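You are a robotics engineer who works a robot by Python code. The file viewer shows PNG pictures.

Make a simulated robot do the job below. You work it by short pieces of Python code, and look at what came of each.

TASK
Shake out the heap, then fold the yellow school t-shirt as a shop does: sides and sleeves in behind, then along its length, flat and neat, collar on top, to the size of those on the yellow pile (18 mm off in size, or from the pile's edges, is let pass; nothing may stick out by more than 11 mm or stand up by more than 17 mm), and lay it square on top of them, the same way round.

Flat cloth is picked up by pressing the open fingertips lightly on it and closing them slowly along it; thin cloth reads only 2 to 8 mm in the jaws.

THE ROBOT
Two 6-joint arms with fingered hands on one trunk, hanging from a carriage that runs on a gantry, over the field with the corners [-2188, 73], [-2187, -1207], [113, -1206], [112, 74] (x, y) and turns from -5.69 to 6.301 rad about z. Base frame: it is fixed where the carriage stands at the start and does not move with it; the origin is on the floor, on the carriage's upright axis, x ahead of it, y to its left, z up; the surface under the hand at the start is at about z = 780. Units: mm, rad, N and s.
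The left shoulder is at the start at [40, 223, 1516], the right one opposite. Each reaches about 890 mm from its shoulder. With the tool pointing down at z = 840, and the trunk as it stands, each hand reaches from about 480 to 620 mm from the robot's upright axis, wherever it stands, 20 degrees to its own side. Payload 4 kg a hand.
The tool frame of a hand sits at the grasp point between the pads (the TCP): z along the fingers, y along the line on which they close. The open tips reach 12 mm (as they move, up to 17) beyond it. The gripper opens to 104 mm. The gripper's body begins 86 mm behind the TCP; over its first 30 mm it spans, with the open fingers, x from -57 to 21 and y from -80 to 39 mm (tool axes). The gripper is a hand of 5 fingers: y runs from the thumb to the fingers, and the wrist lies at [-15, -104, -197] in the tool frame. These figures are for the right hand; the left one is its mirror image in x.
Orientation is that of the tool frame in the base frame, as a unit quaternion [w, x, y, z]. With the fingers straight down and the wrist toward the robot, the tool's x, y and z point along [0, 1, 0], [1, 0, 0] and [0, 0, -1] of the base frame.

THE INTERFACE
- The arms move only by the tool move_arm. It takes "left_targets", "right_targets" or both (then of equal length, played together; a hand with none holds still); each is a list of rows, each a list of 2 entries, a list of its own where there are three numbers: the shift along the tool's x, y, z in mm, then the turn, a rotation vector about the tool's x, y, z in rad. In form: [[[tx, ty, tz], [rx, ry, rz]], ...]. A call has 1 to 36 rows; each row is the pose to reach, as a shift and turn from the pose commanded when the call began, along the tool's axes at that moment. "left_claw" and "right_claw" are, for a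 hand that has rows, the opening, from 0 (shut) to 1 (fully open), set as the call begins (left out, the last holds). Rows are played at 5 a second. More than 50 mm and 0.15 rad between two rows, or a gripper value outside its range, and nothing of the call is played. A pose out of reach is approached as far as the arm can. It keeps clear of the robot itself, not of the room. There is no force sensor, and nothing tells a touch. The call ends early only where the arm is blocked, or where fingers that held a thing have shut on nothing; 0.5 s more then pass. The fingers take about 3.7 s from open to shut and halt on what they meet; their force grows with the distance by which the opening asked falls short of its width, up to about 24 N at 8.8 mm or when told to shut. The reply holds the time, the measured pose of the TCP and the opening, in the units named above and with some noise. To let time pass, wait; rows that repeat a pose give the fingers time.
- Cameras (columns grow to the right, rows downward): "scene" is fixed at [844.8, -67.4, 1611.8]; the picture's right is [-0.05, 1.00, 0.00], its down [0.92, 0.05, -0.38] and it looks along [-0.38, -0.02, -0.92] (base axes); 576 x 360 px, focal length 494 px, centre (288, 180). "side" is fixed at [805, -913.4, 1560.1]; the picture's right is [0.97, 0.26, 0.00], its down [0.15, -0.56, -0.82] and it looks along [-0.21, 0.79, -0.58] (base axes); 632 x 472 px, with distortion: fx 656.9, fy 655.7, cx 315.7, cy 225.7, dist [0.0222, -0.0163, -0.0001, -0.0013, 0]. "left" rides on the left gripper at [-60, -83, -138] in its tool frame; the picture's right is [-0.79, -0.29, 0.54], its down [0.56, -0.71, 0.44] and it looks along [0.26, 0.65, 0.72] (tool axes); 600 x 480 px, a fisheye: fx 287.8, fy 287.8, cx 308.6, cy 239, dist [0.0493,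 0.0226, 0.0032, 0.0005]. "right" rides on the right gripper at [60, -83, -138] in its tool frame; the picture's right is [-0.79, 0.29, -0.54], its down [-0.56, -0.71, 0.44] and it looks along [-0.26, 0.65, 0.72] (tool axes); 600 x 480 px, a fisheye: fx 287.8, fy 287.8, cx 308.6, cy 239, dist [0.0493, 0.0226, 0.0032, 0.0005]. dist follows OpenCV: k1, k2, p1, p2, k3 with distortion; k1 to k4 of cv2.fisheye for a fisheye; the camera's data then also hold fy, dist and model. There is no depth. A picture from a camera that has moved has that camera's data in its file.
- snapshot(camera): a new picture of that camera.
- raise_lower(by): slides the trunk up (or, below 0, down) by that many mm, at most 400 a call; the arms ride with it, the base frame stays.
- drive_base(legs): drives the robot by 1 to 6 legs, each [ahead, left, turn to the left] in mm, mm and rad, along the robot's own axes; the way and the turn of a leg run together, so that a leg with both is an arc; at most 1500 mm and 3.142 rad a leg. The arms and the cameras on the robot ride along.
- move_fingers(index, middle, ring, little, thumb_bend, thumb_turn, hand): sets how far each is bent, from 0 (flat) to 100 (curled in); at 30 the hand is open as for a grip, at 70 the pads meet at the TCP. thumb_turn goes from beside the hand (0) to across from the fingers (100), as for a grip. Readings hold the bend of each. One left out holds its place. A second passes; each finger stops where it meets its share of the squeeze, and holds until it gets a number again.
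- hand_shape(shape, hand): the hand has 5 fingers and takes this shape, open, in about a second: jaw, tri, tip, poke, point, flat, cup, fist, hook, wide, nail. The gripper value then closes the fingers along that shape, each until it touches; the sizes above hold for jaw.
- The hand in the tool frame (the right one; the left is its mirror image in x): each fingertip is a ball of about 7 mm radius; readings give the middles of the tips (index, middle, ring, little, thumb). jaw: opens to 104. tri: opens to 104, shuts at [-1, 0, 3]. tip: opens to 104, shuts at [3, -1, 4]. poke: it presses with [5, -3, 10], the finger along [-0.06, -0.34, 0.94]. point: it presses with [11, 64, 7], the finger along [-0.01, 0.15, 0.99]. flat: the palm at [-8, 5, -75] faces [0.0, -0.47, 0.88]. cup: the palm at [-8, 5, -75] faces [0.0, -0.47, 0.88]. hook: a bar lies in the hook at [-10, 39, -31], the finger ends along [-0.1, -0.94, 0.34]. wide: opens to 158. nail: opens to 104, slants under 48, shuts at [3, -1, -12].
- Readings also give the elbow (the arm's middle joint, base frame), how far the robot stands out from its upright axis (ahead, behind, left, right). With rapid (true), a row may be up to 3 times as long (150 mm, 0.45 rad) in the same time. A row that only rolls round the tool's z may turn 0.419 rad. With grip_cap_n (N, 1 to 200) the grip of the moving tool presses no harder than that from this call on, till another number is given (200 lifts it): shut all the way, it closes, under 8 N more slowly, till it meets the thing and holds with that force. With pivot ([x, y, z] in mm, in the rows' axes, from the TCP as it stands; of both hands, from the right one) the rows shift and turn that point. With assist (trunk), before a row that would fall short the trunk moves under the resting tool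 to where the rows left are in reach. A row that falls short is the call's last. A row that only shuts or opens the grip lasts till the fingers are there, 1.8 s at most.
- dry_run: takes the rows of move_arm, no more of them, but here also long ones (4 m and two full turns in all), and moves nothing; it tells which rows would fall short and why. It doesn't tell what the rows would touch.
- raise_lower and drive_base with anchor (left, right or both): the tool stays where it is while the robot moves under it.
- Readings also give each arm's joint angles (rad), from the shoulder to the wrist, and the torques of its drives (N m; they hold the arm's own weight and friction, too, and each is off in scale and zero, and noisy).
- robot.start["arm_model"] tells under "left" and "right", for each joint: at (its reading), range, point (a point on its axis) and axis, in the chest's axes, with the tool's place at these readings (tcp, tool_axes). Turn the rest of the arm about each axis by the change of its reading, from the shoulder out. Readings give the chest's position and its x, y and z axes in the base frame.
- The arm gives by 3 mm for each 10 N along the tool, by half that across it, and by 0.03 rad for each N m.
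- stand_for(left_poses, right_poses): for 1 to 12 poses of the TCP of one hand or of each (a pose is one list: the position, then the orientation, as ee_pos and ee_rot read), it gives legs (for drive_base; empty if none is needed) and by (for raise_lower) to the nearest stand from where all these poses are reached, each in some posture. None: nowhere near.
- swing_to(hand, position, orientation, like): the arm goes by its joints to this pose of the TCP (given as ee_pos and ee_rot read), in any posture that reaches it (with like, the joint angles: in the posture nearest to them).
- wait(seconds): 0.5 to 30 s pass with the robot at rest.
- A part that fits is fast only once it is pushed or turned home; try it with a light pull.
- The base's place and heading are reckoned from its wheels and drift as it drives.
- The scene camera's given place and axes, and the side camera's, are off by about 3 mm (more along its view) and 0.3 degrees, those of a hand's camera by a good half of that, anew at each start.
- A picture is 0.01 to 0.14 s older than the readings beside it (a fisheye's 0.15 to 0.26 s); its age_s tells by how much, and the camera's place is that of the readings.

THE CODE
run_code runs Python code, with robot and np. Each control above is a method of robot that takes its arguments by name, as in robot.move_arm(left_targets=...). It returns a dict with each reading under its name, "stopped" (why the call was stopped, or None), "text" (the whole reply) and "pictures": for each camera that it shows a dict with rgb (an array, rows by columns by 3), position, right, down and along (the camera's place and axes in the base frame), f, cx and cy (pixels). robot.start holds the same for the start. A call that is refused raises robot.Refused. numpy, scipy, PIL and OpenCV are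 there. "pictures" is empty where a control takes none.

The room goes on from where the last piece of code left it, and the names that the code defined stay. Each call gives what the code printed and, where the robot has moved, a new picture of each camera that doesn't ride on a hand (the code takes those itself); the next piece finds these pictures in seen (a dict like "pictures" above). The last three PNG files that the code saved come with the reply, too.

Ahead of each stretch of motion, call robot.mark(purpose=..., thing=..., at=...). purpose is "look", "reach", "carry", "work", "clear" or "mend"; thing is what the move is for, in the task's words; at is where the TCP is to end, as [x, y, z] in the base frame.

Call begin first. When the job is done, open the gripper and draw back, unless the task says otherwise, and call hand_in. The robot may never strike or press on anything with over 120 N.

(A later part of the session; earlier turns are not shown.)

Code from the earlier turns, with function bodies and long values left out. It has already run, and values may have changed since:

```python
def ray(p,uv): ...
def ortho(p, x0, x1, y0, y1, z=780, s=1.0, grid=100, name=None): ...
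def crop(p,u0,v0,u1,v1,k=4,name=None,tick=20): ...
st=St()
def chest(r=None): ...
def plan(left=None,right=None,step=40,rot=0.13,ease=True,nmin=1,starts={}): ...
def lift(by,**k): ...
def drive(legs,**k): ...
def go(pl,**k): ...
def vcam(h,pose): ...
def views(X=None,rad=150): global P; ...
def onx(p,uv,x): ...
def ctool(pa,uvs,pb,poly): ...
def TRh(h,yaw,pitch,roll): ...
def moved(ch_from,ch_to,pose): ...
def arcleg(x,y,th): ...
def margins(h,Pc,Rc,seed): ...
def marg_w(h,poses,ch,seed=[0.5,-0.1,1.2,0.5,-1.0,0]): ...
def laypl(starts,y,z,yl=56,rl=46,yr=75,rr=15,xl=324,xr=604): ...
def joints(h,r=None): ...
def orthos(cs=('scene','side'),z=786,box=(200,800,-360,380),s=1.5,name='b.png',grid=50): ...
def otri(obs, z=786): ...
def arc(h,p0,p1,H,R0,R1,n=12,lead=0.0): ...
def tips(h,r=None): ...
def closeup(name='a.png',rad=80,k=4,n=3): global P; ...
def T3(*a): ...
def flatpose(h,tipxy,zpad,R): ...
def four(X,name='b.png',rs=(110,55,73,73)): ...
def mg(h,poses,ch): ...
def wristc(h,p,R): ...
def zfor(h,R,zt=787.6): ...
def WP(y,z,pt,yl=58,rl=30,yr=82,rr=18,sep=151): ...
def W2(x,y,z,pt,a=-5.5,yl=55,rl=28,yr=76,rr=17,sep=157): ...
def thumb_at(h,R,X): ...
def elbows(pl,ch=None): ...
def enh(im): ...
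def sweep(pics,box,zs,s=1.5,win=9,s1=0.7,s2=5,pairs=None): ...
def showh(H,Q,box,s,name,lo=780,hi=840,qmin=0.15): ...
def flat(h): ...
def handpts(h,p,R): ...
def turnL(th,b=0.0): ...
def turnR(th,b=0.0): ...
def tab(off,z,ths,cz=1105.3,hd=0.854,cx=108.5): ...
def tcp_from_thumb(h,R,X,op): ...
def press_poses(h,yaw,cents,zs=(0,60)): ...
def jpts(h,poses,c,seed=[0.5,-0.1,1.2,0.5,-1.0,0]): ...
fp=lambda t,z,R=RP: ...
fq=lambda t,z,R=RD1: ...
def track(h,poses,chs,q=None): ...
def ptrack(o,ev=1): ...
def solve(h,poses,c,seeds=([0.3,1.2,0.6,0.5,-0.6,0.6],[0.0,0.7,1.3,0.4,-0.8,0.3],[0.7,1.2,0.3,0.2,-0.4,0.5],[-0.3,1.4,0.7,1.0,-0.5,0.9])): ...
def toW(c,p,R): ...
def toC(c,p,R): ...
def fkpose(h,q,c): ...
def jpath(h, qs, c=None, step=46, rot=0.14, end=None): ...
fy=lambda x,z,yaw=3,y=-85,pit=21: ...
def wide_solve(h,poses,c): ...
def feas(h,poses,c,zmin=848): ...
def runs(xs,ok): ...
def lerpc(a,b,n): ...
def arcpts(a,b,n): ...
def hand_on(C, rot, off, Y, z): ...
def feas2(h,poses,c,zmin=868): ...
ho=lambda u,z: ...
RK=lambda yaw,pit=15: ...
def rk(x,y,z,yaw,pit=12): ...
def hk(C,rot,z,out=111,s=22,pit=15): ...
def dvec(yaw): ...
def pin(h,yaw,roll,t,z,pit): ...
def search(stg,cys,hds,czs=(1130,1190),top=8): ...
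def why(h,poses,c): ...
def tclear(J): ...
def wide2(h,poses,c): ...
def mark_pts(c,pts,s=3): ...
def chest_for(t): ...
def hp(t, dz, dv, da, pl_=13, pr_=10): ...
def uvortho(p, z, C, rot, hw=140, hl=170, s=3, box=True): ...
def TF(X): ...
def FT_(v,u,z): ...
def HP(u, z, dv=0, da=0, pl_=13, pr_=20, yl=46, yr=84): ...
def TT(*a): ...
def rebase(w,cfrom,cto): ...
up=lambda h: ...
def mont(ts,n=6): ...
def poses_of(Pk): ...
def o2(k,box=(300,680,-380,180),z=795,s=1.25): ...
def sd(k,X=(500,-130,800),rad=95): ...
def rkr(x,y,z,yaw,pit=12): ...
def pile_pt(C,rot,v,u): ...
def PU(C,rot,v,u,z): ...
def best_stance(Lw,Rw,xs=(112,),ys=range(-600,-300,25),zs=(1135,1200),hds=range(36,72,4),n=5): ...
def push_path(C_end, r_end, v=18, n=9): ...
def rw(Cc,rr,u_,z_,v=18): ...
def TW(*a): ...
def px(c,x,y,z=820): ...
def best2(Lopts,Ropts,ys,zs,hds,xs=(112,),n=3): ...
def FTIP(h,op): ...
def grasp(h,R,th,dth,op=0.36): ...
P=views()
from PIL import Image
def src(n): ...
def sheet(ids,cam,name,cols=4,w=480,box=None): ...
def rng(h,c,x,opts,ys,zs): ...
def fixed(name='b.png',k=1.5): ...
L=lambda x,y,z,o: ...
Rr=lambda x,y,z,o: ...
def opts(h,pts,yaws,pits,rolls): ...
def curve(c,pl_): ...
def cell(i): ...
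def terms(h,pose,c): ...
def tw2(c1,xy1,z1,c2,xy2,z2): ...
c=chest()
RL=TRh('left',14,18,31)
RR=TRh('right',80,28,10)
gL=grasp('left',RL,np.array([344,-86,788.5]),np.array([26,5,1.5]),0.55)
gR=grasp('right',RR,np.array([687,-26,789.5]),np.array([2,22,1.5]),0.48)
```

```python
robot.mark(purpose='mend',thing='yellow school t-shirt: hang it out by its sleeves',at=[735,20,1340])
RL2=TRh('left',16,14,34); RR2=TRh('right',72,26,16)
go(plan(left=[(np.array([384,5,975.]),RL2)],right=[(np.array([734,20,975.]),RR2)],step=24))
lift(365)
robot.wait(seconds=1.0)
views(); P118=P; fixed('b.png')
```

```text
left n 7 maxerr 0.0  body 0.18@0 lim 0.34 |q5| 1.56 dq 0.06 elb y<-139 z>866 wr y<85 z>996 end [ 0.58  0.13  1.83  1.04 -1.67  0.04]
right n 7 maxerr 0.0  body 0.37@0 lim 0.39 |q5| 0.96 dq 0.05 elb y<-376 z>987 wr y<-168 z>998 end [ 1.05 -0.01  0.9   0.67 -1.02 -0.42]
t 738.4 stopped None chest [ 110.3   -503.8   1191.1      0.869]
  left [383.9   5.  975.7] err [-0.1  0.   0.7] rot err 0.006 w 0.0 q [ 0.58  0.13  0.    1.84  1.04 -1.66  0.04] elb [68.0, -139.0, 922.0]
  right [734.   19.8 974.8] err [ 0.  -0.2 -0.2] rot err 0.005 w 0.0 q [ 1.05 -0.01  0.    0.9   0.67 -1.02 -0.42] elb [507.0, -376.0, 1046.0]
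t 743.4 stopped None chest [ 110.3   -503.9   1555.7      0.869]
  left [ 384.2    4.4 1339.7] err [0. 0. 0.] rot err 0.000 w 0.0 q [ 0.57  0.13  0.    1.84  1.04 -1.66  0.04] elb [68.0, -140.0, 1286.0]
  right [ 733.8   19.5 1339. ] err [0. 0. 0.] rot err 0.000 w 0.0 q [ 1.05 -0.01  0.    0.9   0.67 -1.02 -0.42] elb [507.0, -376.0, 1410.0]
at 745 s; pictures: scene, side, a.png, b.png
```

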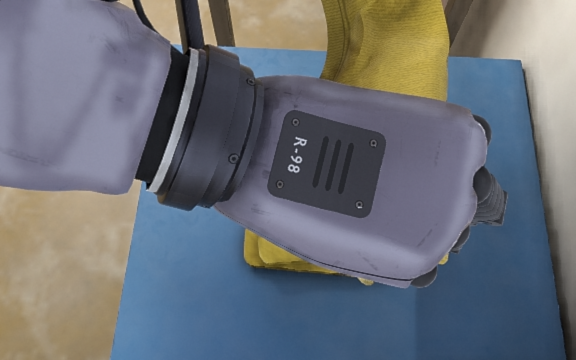

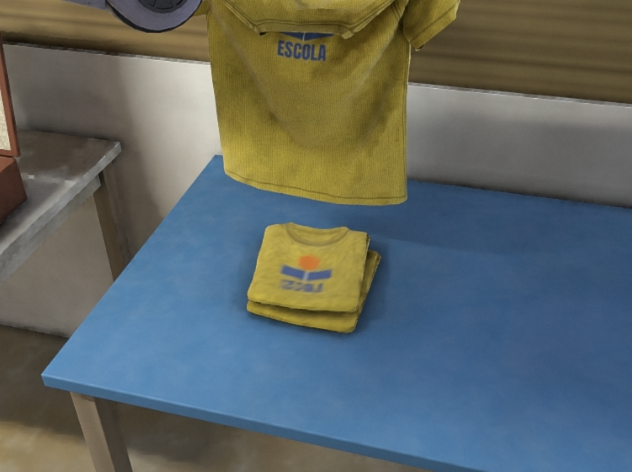

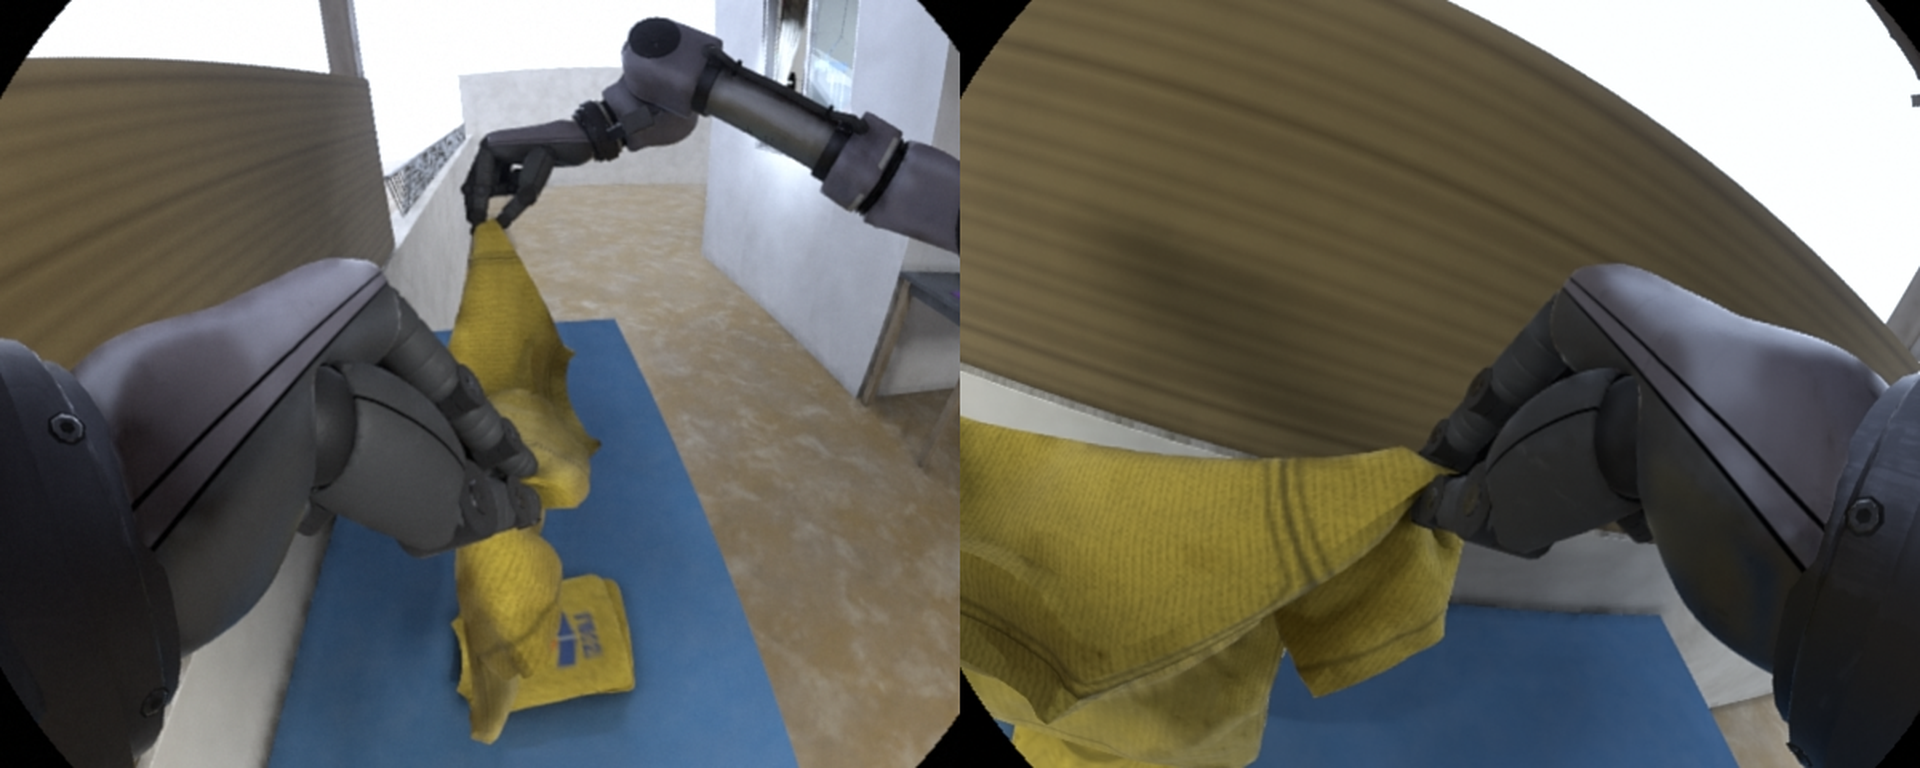

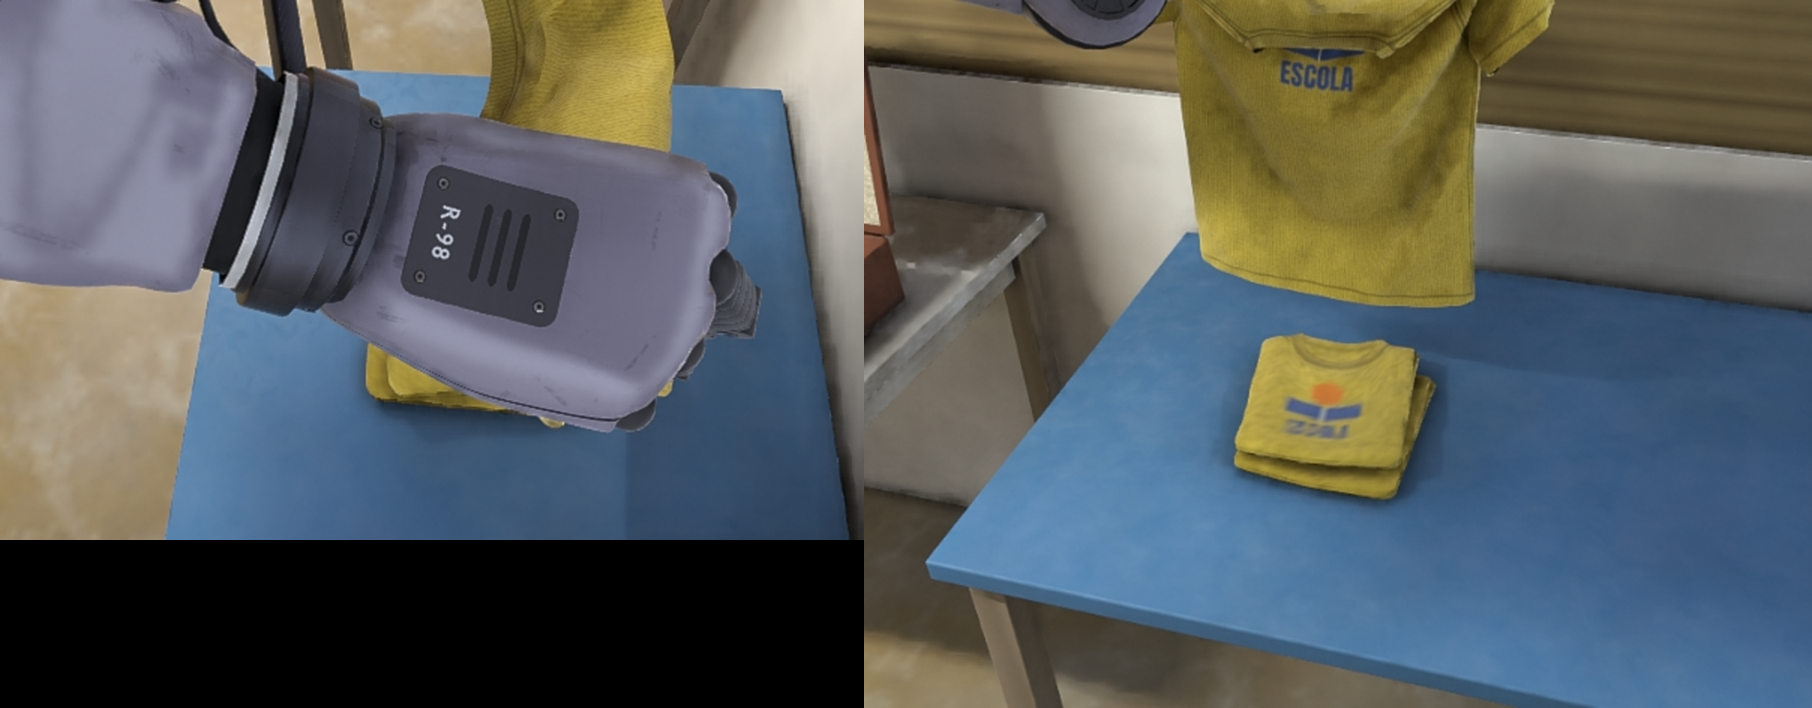

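```python
print(st.r['time_s'], chest())
views(); P118=P
crop(P['side'],180,0,480,230,6,'a.png')
crop(P['left'],250,310,420,480,6,'b.png')
Image.fromarray(np.hstack([ortho(P['side'],420,720,-190,150,z=818,s=3,grid=20),ortho(P['left'],420,720,-190,150,z=818,s=3,grid=20)])).save('c.png')
```

```text
743.4 (110.3, -503.9, 1555.7, 0.8690032906823622)
at 745 s; pictures: a.png, b.png, c.png
```

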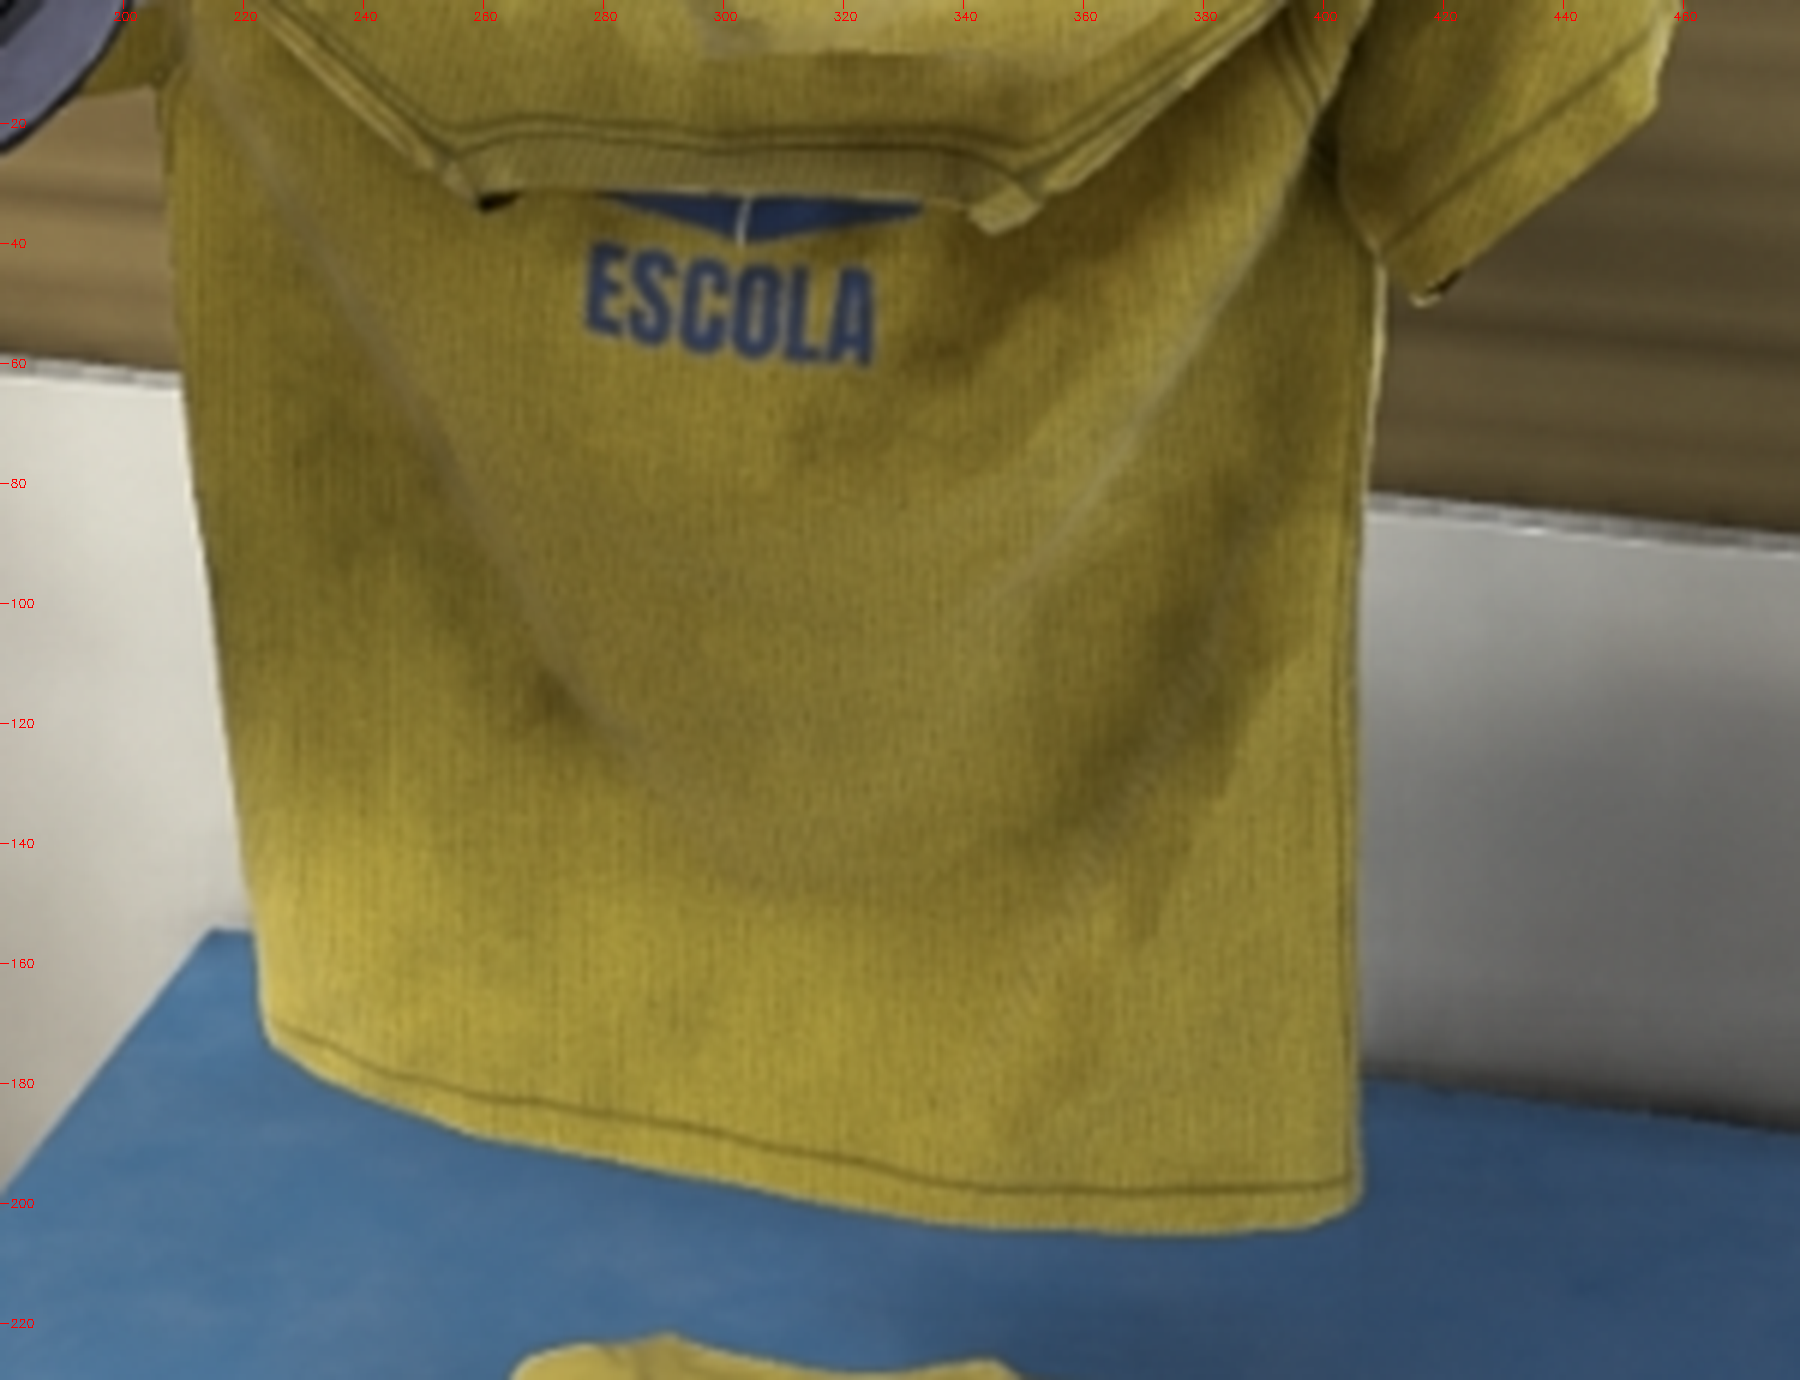

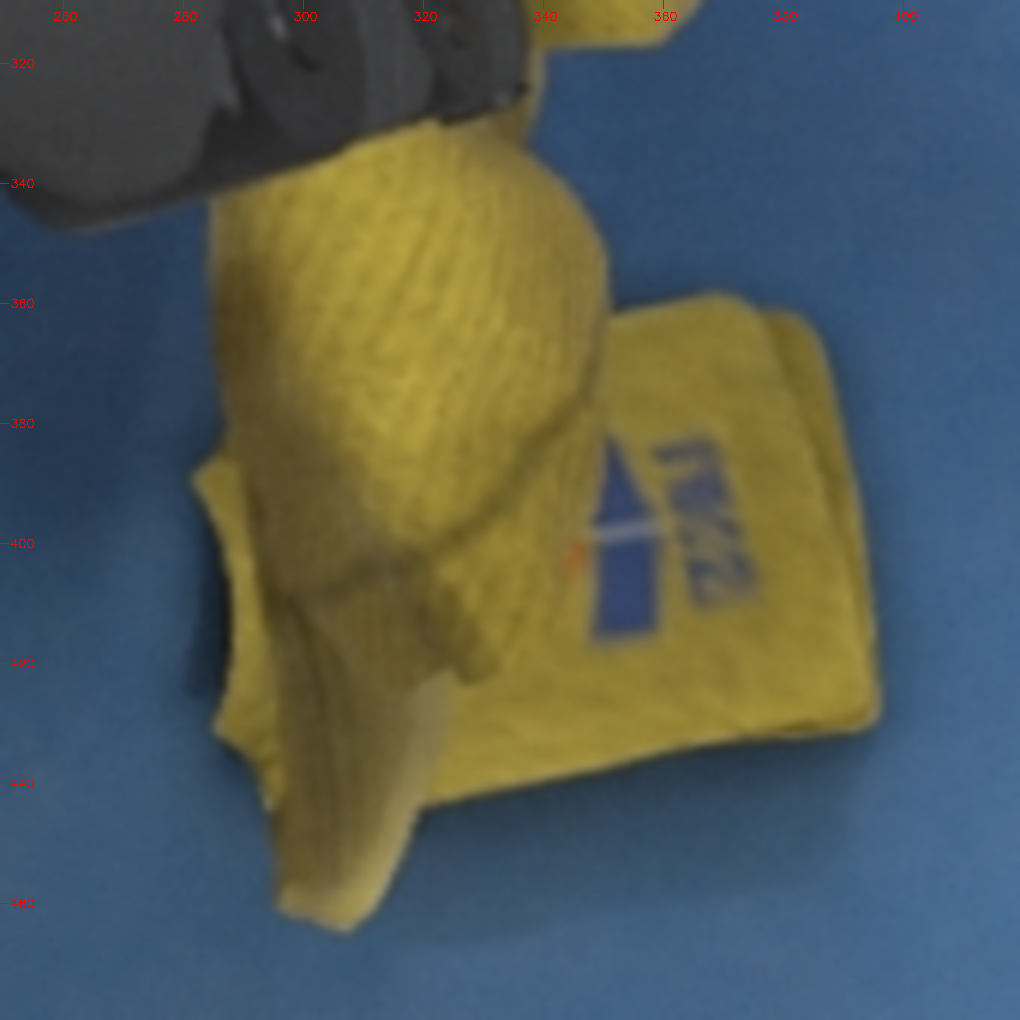

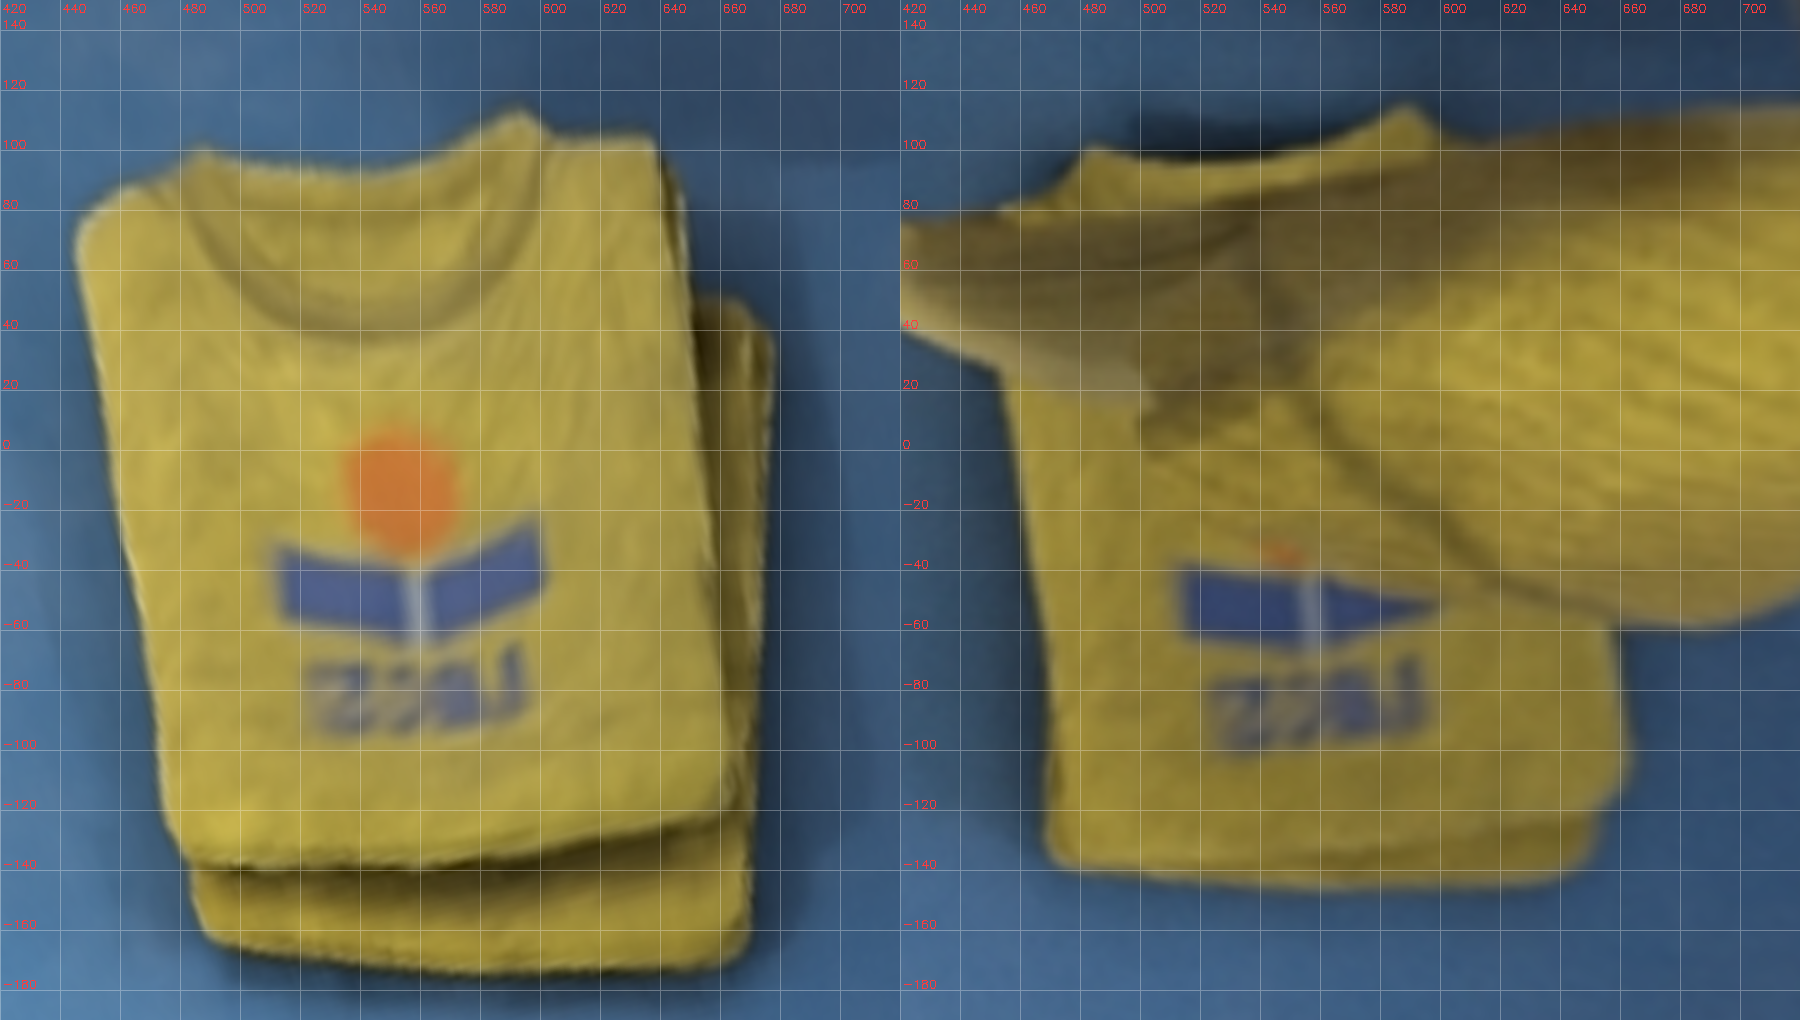

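```python
def ony(p,uv,y):
    d=ray(p,np.array(uv,float)); t=(y-p['position'][1])/d[1]; return (p['position']+d*t).round(1)
print('near hem',TW(('side',224,173),('left',305,463)))
for nm,uv,y in [('far hem',(405,201),20),('mid hem',(315,199),0),('collar L',(260,34),-60),('collar R',(345,38),-60),('far armpit',(403,25),15),('far cuff low',(416,50),15),('far cuff top',(456,18),15)]:
    print(nm,ony(P['side'],uv,y))
print('collar far peak',TW(('side',345,38),('left',358,221)))
print('collar near peak',TW(('side',260,34),('left',375,277)))
sheet([38,39,40,42,44,46,47,48,49],'side','a.png',cols=3,w=640,box=(100,180,420,420))
sheet([39,46,47,48,49,50],'left','b.png',cols=3,w=640)
sheet([38,39,46,47,48,49],'scene','c.png',cols=3,w=640,box=(100,60,420,300))
```

```text
near hem (array([381.3,  44.3, 946.6]), array([1.9, 1.9]))
far hem [714.1  20.  955.6]
mid hem [562.8   0.  947.1]
collar L [ 499.7  -60.  1248.4]
collar R [ 620.9  -60.  1253.7]
far armpit [ 688.4   15.  1253.1]
far cuff low [ 709.9   15.  1218.6]
far cuff top [ 760.8   15.  1268.8]
collar far peak (array([ 619.5,  -56.7, 1251.5]), array([1.2, 1.2]))
collar near peak (array([ 499.7,  -59.5, 1248.4]), array([0.2, 0.2]))
at 745 s; pictures: a.png, b.png, c.png
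```

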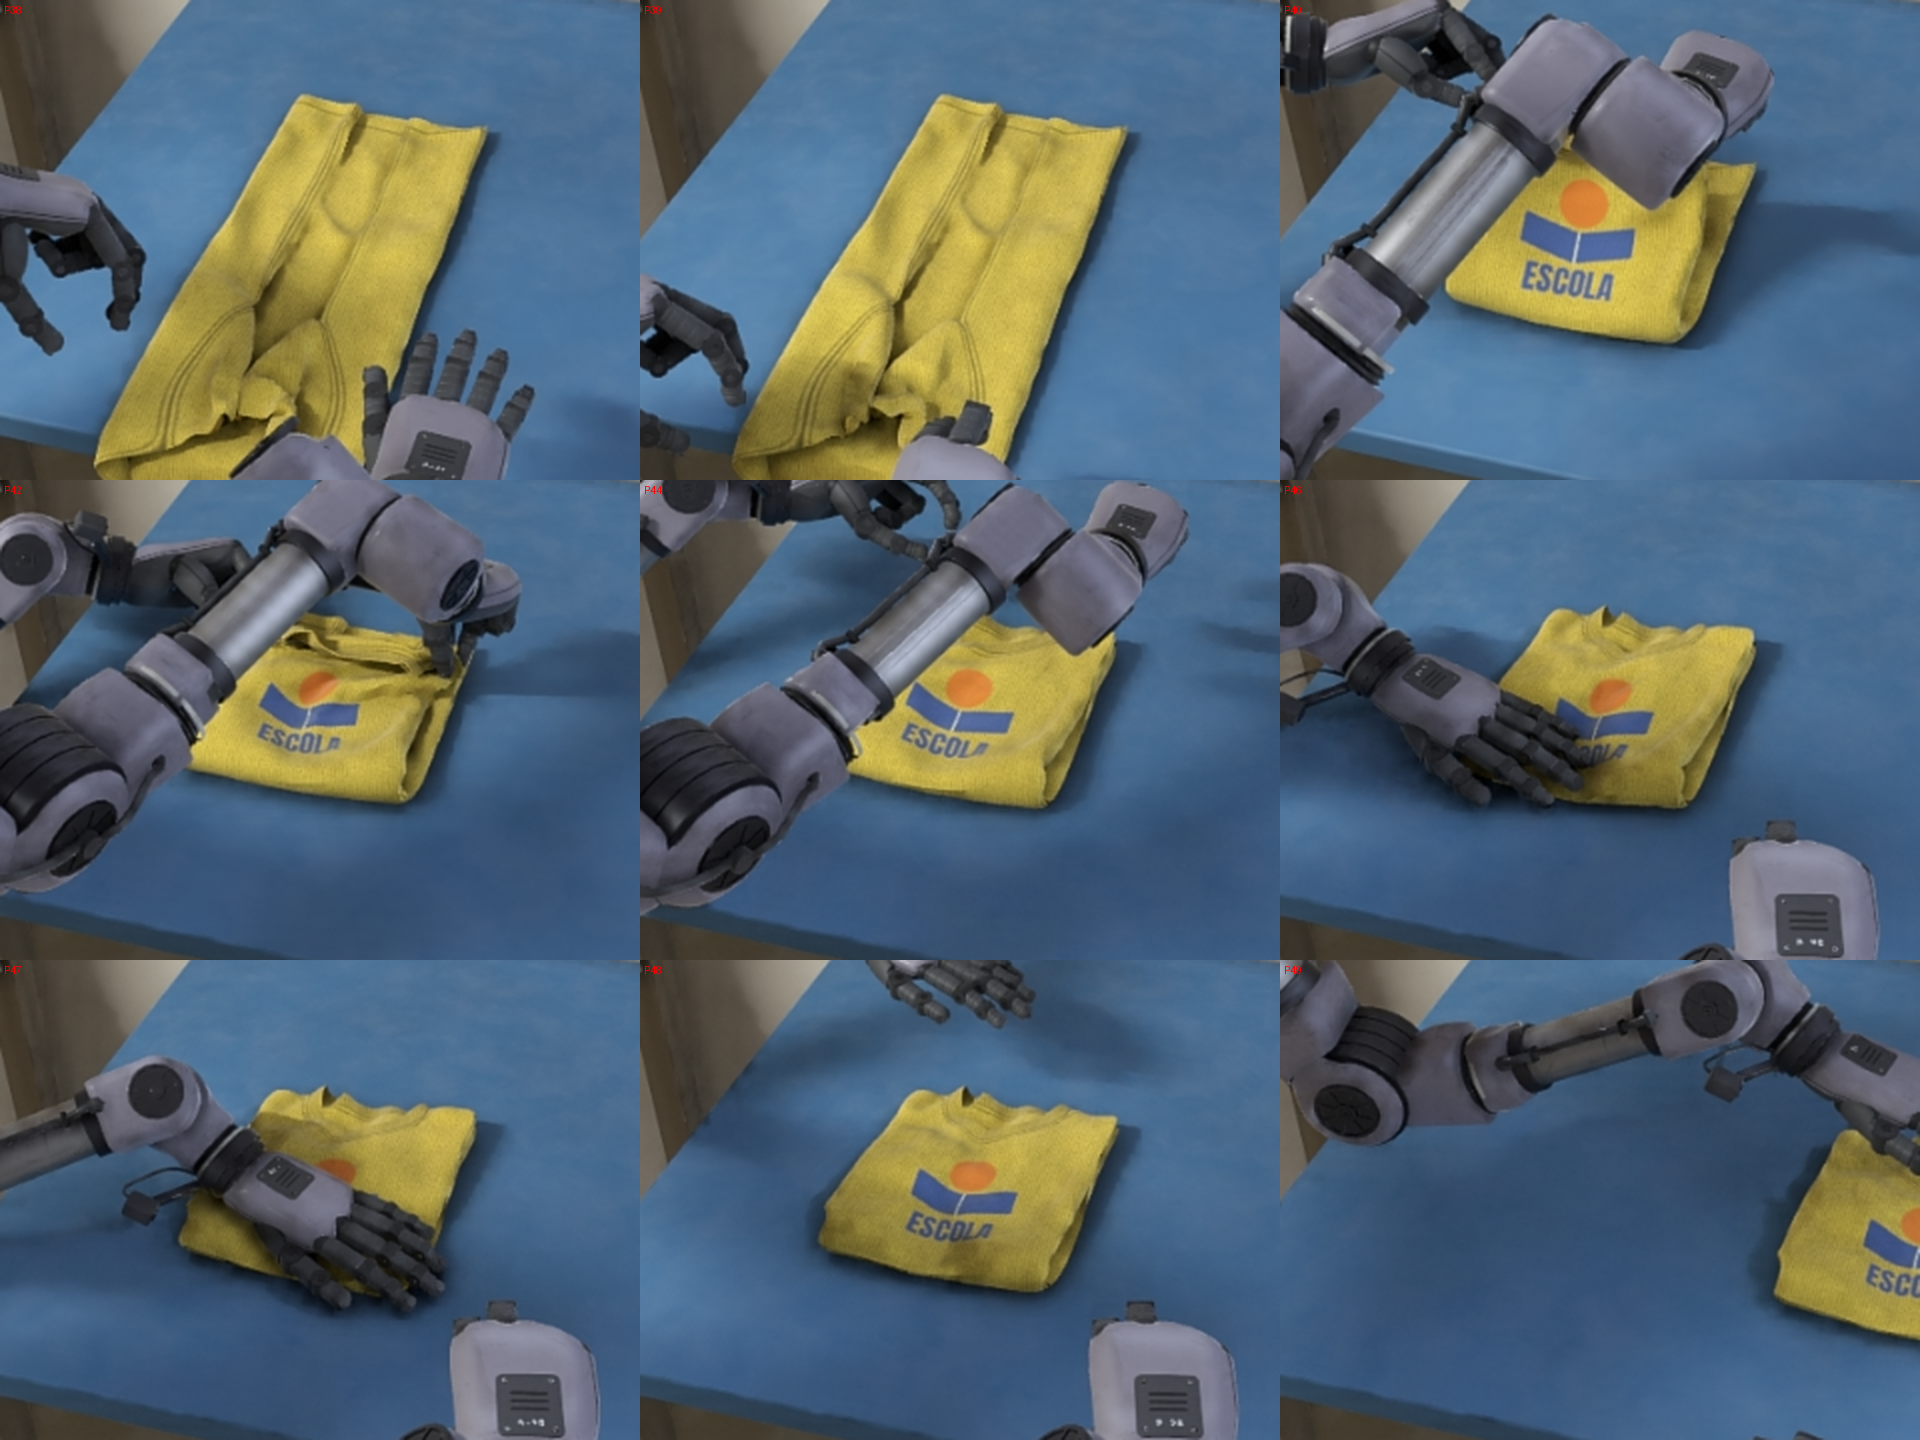

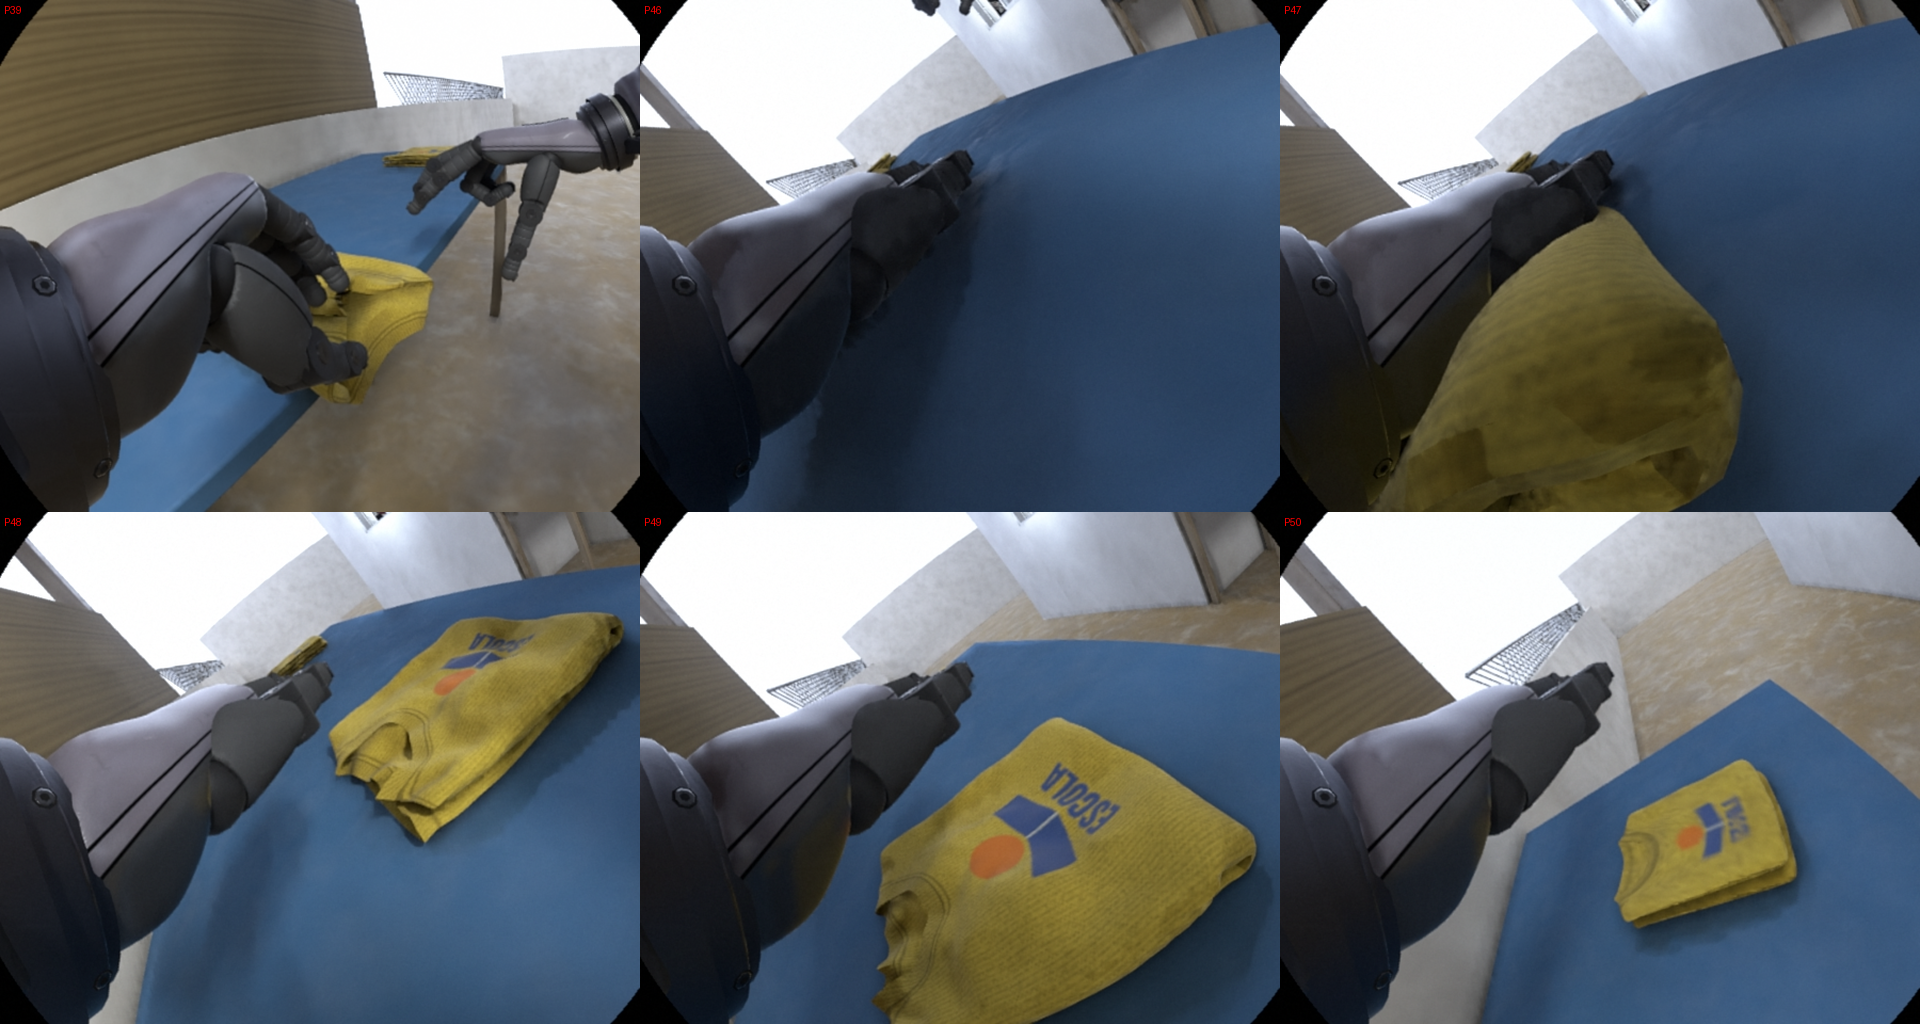

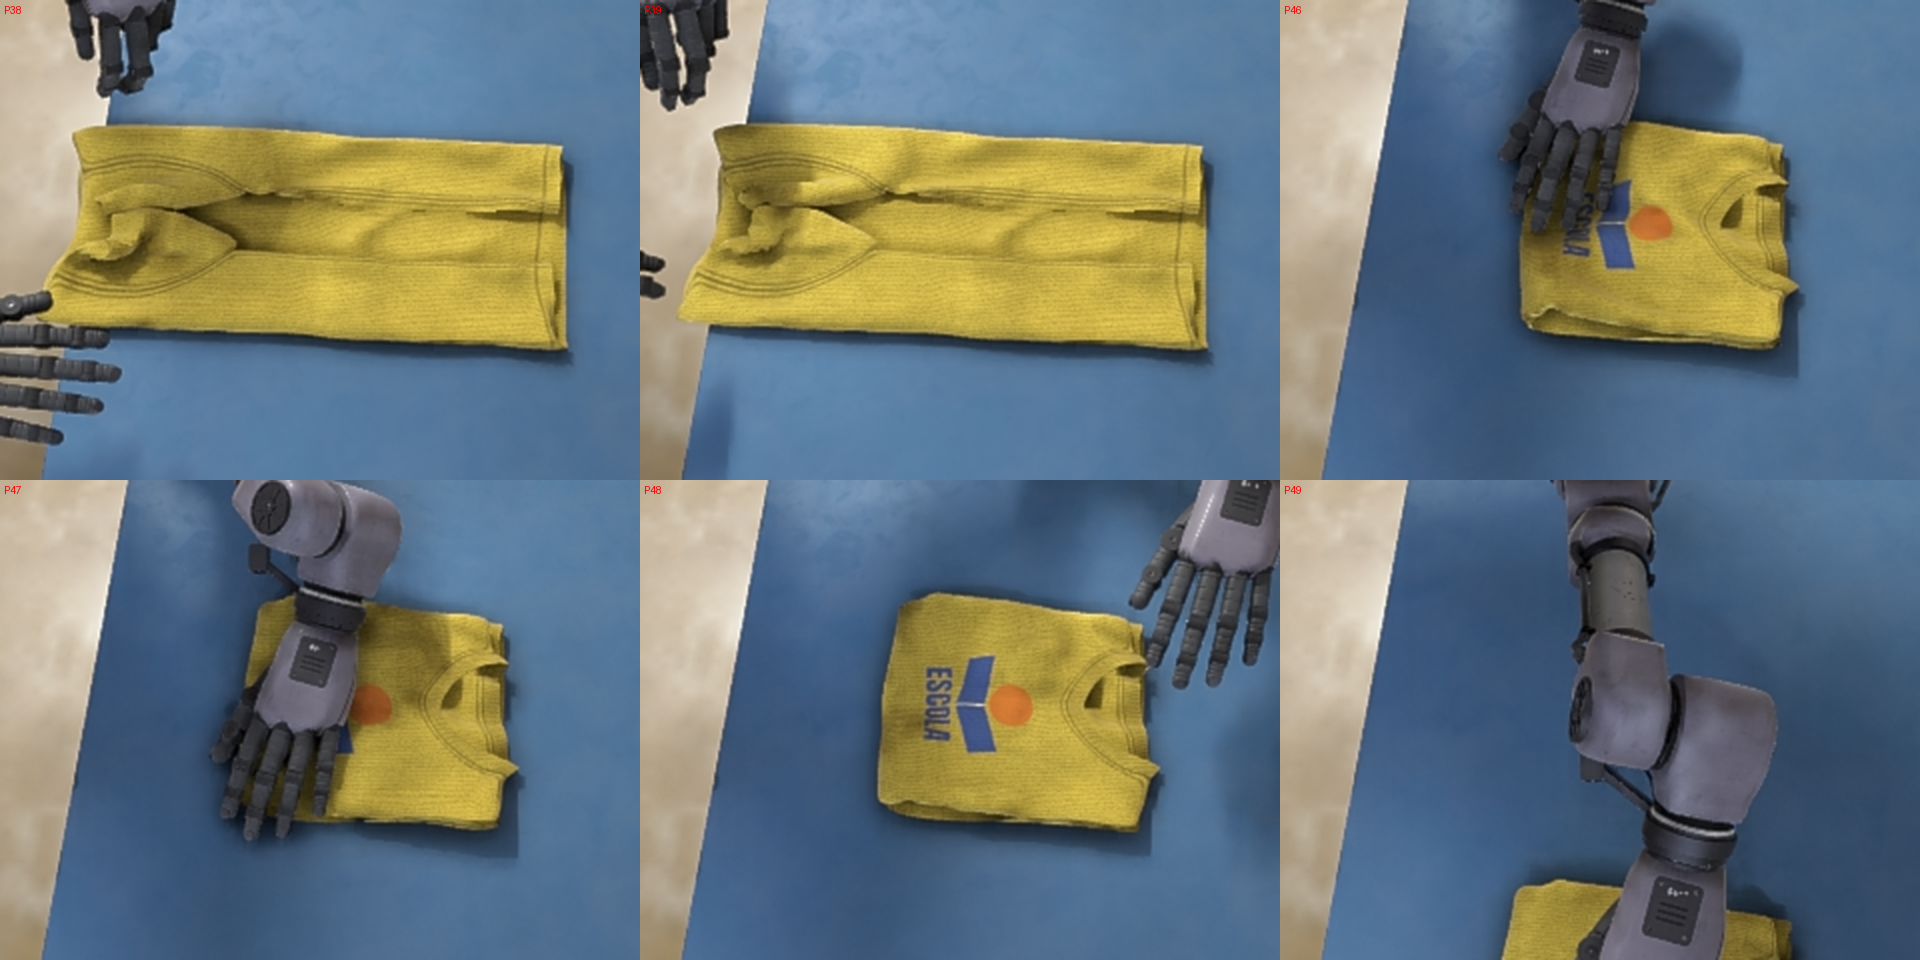

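```python
CT=np.array([554.,-16.]); ROT=7.0
def CH(u,z,v0=0,sep=351,ol=(16,14,34),orr=(72,26,16),dz=0):
    return (PU(CT,ROT,v0-sep/2,u,z+dz),TRh('left',*ol)),(PU(CT,ROT,v0+sep/2,u,z-dz),TRh('right',*orr))
fin=[CH(-290,800,6),CH(-255,900,6),CH(-190,975,6)]
print([(a[0].round(),b[0].round()) for a,b in fin])
Lo=opts('left',[f[0][0] for f in fin],(12,20,28),(10,16),(26,34))
Ro=opts('right',[f[1][0] for f in fin],(62,70,78),(20,28),(8,16))
r_=best2(Lo,Ro,(-820,-790,-760,-730,-700),(1160,1190,1220),(44,48,52),n=8)
```

```text
[(array([ 421., -324.,  800.]), array([ 769., -282.,  800.])), (array([ 417., -290.,  900.]), array([ 765., -247.,  900.])), (array([ 409., -225.,  975.]), array([ 757., -182.,  975.]))]
(0.27, 112, -700, 1190, 44, (12, 16, 34), 0.29, (62, 28, 16), 0.27)
(0.27, 112, -700, 1220, 44, (12, 16, 34), 0.32, (62, 28, 16), 0.27)
(0.27, 112, -730, 1220, 48, (12, 16, 34), 0.27, (62, 28, 16), 0.32)
(0.26, 112, -760, 1220, 52, (12, 16, 34), 0.27, (62, 28, 8), 0.26)
(0.25, 112, -760, 1190, 52, (12, 16, 34), 0.25, (62, 28, 8), 0.31)
(0.24, 112, -730, 1190, 48, (12, 16, 34), 0.24, (62, 28, 16), 0.31)
(0.24, 112, -760, 1160, 52, (12, 16, 34), 0.24, (62, 28, 16), 0.33)
(0.2, 112, -730, 1190, 44, (12, 16, 34), 0.39, (62, 28, 8), 0.2)
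at 745 s; pictures: none, as the robot has not moved
```

```python
OL=(14,15,34); OR=(64,28,13)
HD=chest()[3]
SF=(112,-745,1195,HD)
def stance(du,z): return (SF[0]+du*-np.sin(np.radians(ROT)),SF[1]+du*np.cos(np.radians(ROT)),z,HD)
hi=CH(-190,978,3,ol=OL,orr=OR); c0=chest()
wl=rebase(hi[0],SF,c0); wr=rebase(hi[1],SF,c0); print(wl[0],wr[0])
robot.mark(purpose='carry',thing='yellow school t-shirt, face down onto the pile to fold it',at=PU(CT,ROT,178,180,1115).round().tolist())
go(plan(left=[wl],right=[wr],step=12,rot=0.05))
s=stance(420,0); drive([arcleg(s[0],s[1],HD)])
lift(1183-st.cmd['left'][0][2])
a=CH(180,1115,3,ol=OL,orr=OR)
go(plan(left=[a[0]],right=[a[1]],step=16))
views(); P119=P; fixed('b.png')
```

```text
[ 404.241   15.494 1338.7  ] [ 752.625   58.27  1338.7  ]
left n 5 maxerr 0.0  body 0.40@4 lim 0.35 |q5| 1.66 dq 0.03 elb y<-133 z>1287 wr y<100 z>1461 end [ 0.64  0.1   1.72  1.04 -1.66 -0.03]
right n 5 maxerr 0.0  body 0.32@4 lim 0.32 |q5| 0.75 dq 0.07 elb y<-351 z>1413 wr y<-130 z>1456 end [ 1.15 -0.08  0.65  0.49 -0.75 -0.34]
t 746.0 stopped None chest [ 110.3   -503.9   1555.7      0.869]
  left [ 404.1   15.6 1338.9] err [-0.1  0.1  0.2] rot err 0.005 w 0.0 q [ 0.64  0.1   0.    1.72  1.04 -1.66 -0.03] elb [88.0, -132.0, 1300.0]
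  right [ 752.2   58.8 1339.4] err [-0.4  0.5  0.7] rot err 0.007 w 0.0 q [ 1.16 -0.08  0.    0.65  0.5  -0.75 -0.35] elb [497.0, -351.0, 1446.0]
t 747.7 stopped None chest [  61.5   -327.9   1555.7      0.868]
  left [ 356.1  191.1 1338.9] err [0. 0. 0.] rot err 0.000 w 0.0 q [ 0.64  0.1   0.    1.72  1.04 -1.66 -0.03] elb [39.0, 44.0, 1299.0]
  right [ 704.6  233.4 1339.2] err [0. 0. 0.] rot err 0.000 w 0.0 q [ 1.16 -0.08  0.    0.65  0.5  -0.75 -0.35] elb [449.0, -176.0, 1445.0]
t 750.2 stopped None chest [  61.4   -327.5   1400.1      0.868]
  left [ 355.6  191.6 1183.7] err [0. 0. 0.] rot err 0.000 w 0.0 q [ 0.64  0.1   0.    1.72  1.04 -1.66 -0.03] elb [39.0, 44.0, 1144.0]
  right [ 704.2  233.6 1184.3] err [0. 0. 0.] rot err 0.000 w 0.0 q [ 1.15 -0.08  0.    0.65  0.5  -0.76 -0.34] elb [448.0, -176.0, 1289.0]
left n 7 maxerr 0.0  body 0.23@6 lim 0.35 |q5| 1.61 dq 0.03 elb y<39 z>1104 wr y<273 z>1238 end [ 0.46 -0.01  1.8   0.92 -1.61 -0.13]
right n 7 maxerr 0.0  body 0.33@0 lim 0.33 |q5| 0.77 dq 0.05 elb y<-179 z>1217 wr y<41 z>1233 end [ 0.93 -0.02  0.9   0.56 -0.79 -0.39]
t 752.3 stopped None chest [  61.3   -327.5   1400.       0.868]
  left [ 361.3  140.9 1113.9] err [ 0.5 -0.7 -1.1] rot err 0.007 w 0.0 q [ 0.46 -0.01  0.    1.8   0.92 -1.61 -0.12] elb [37.0, -20.0, 1105.0]
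  right [ 709.4  184.8 1114.1] err [ 0.2  0.4 -0.9] rot err 0.006 w 0.0 q [ 0.93 -0.02  0.    0.89  0.57 -0.79 -0.4 ] elb [443.0, -213.0, 1219.0]
at 752 s; pictures: scene, side, a.png, b.png
```

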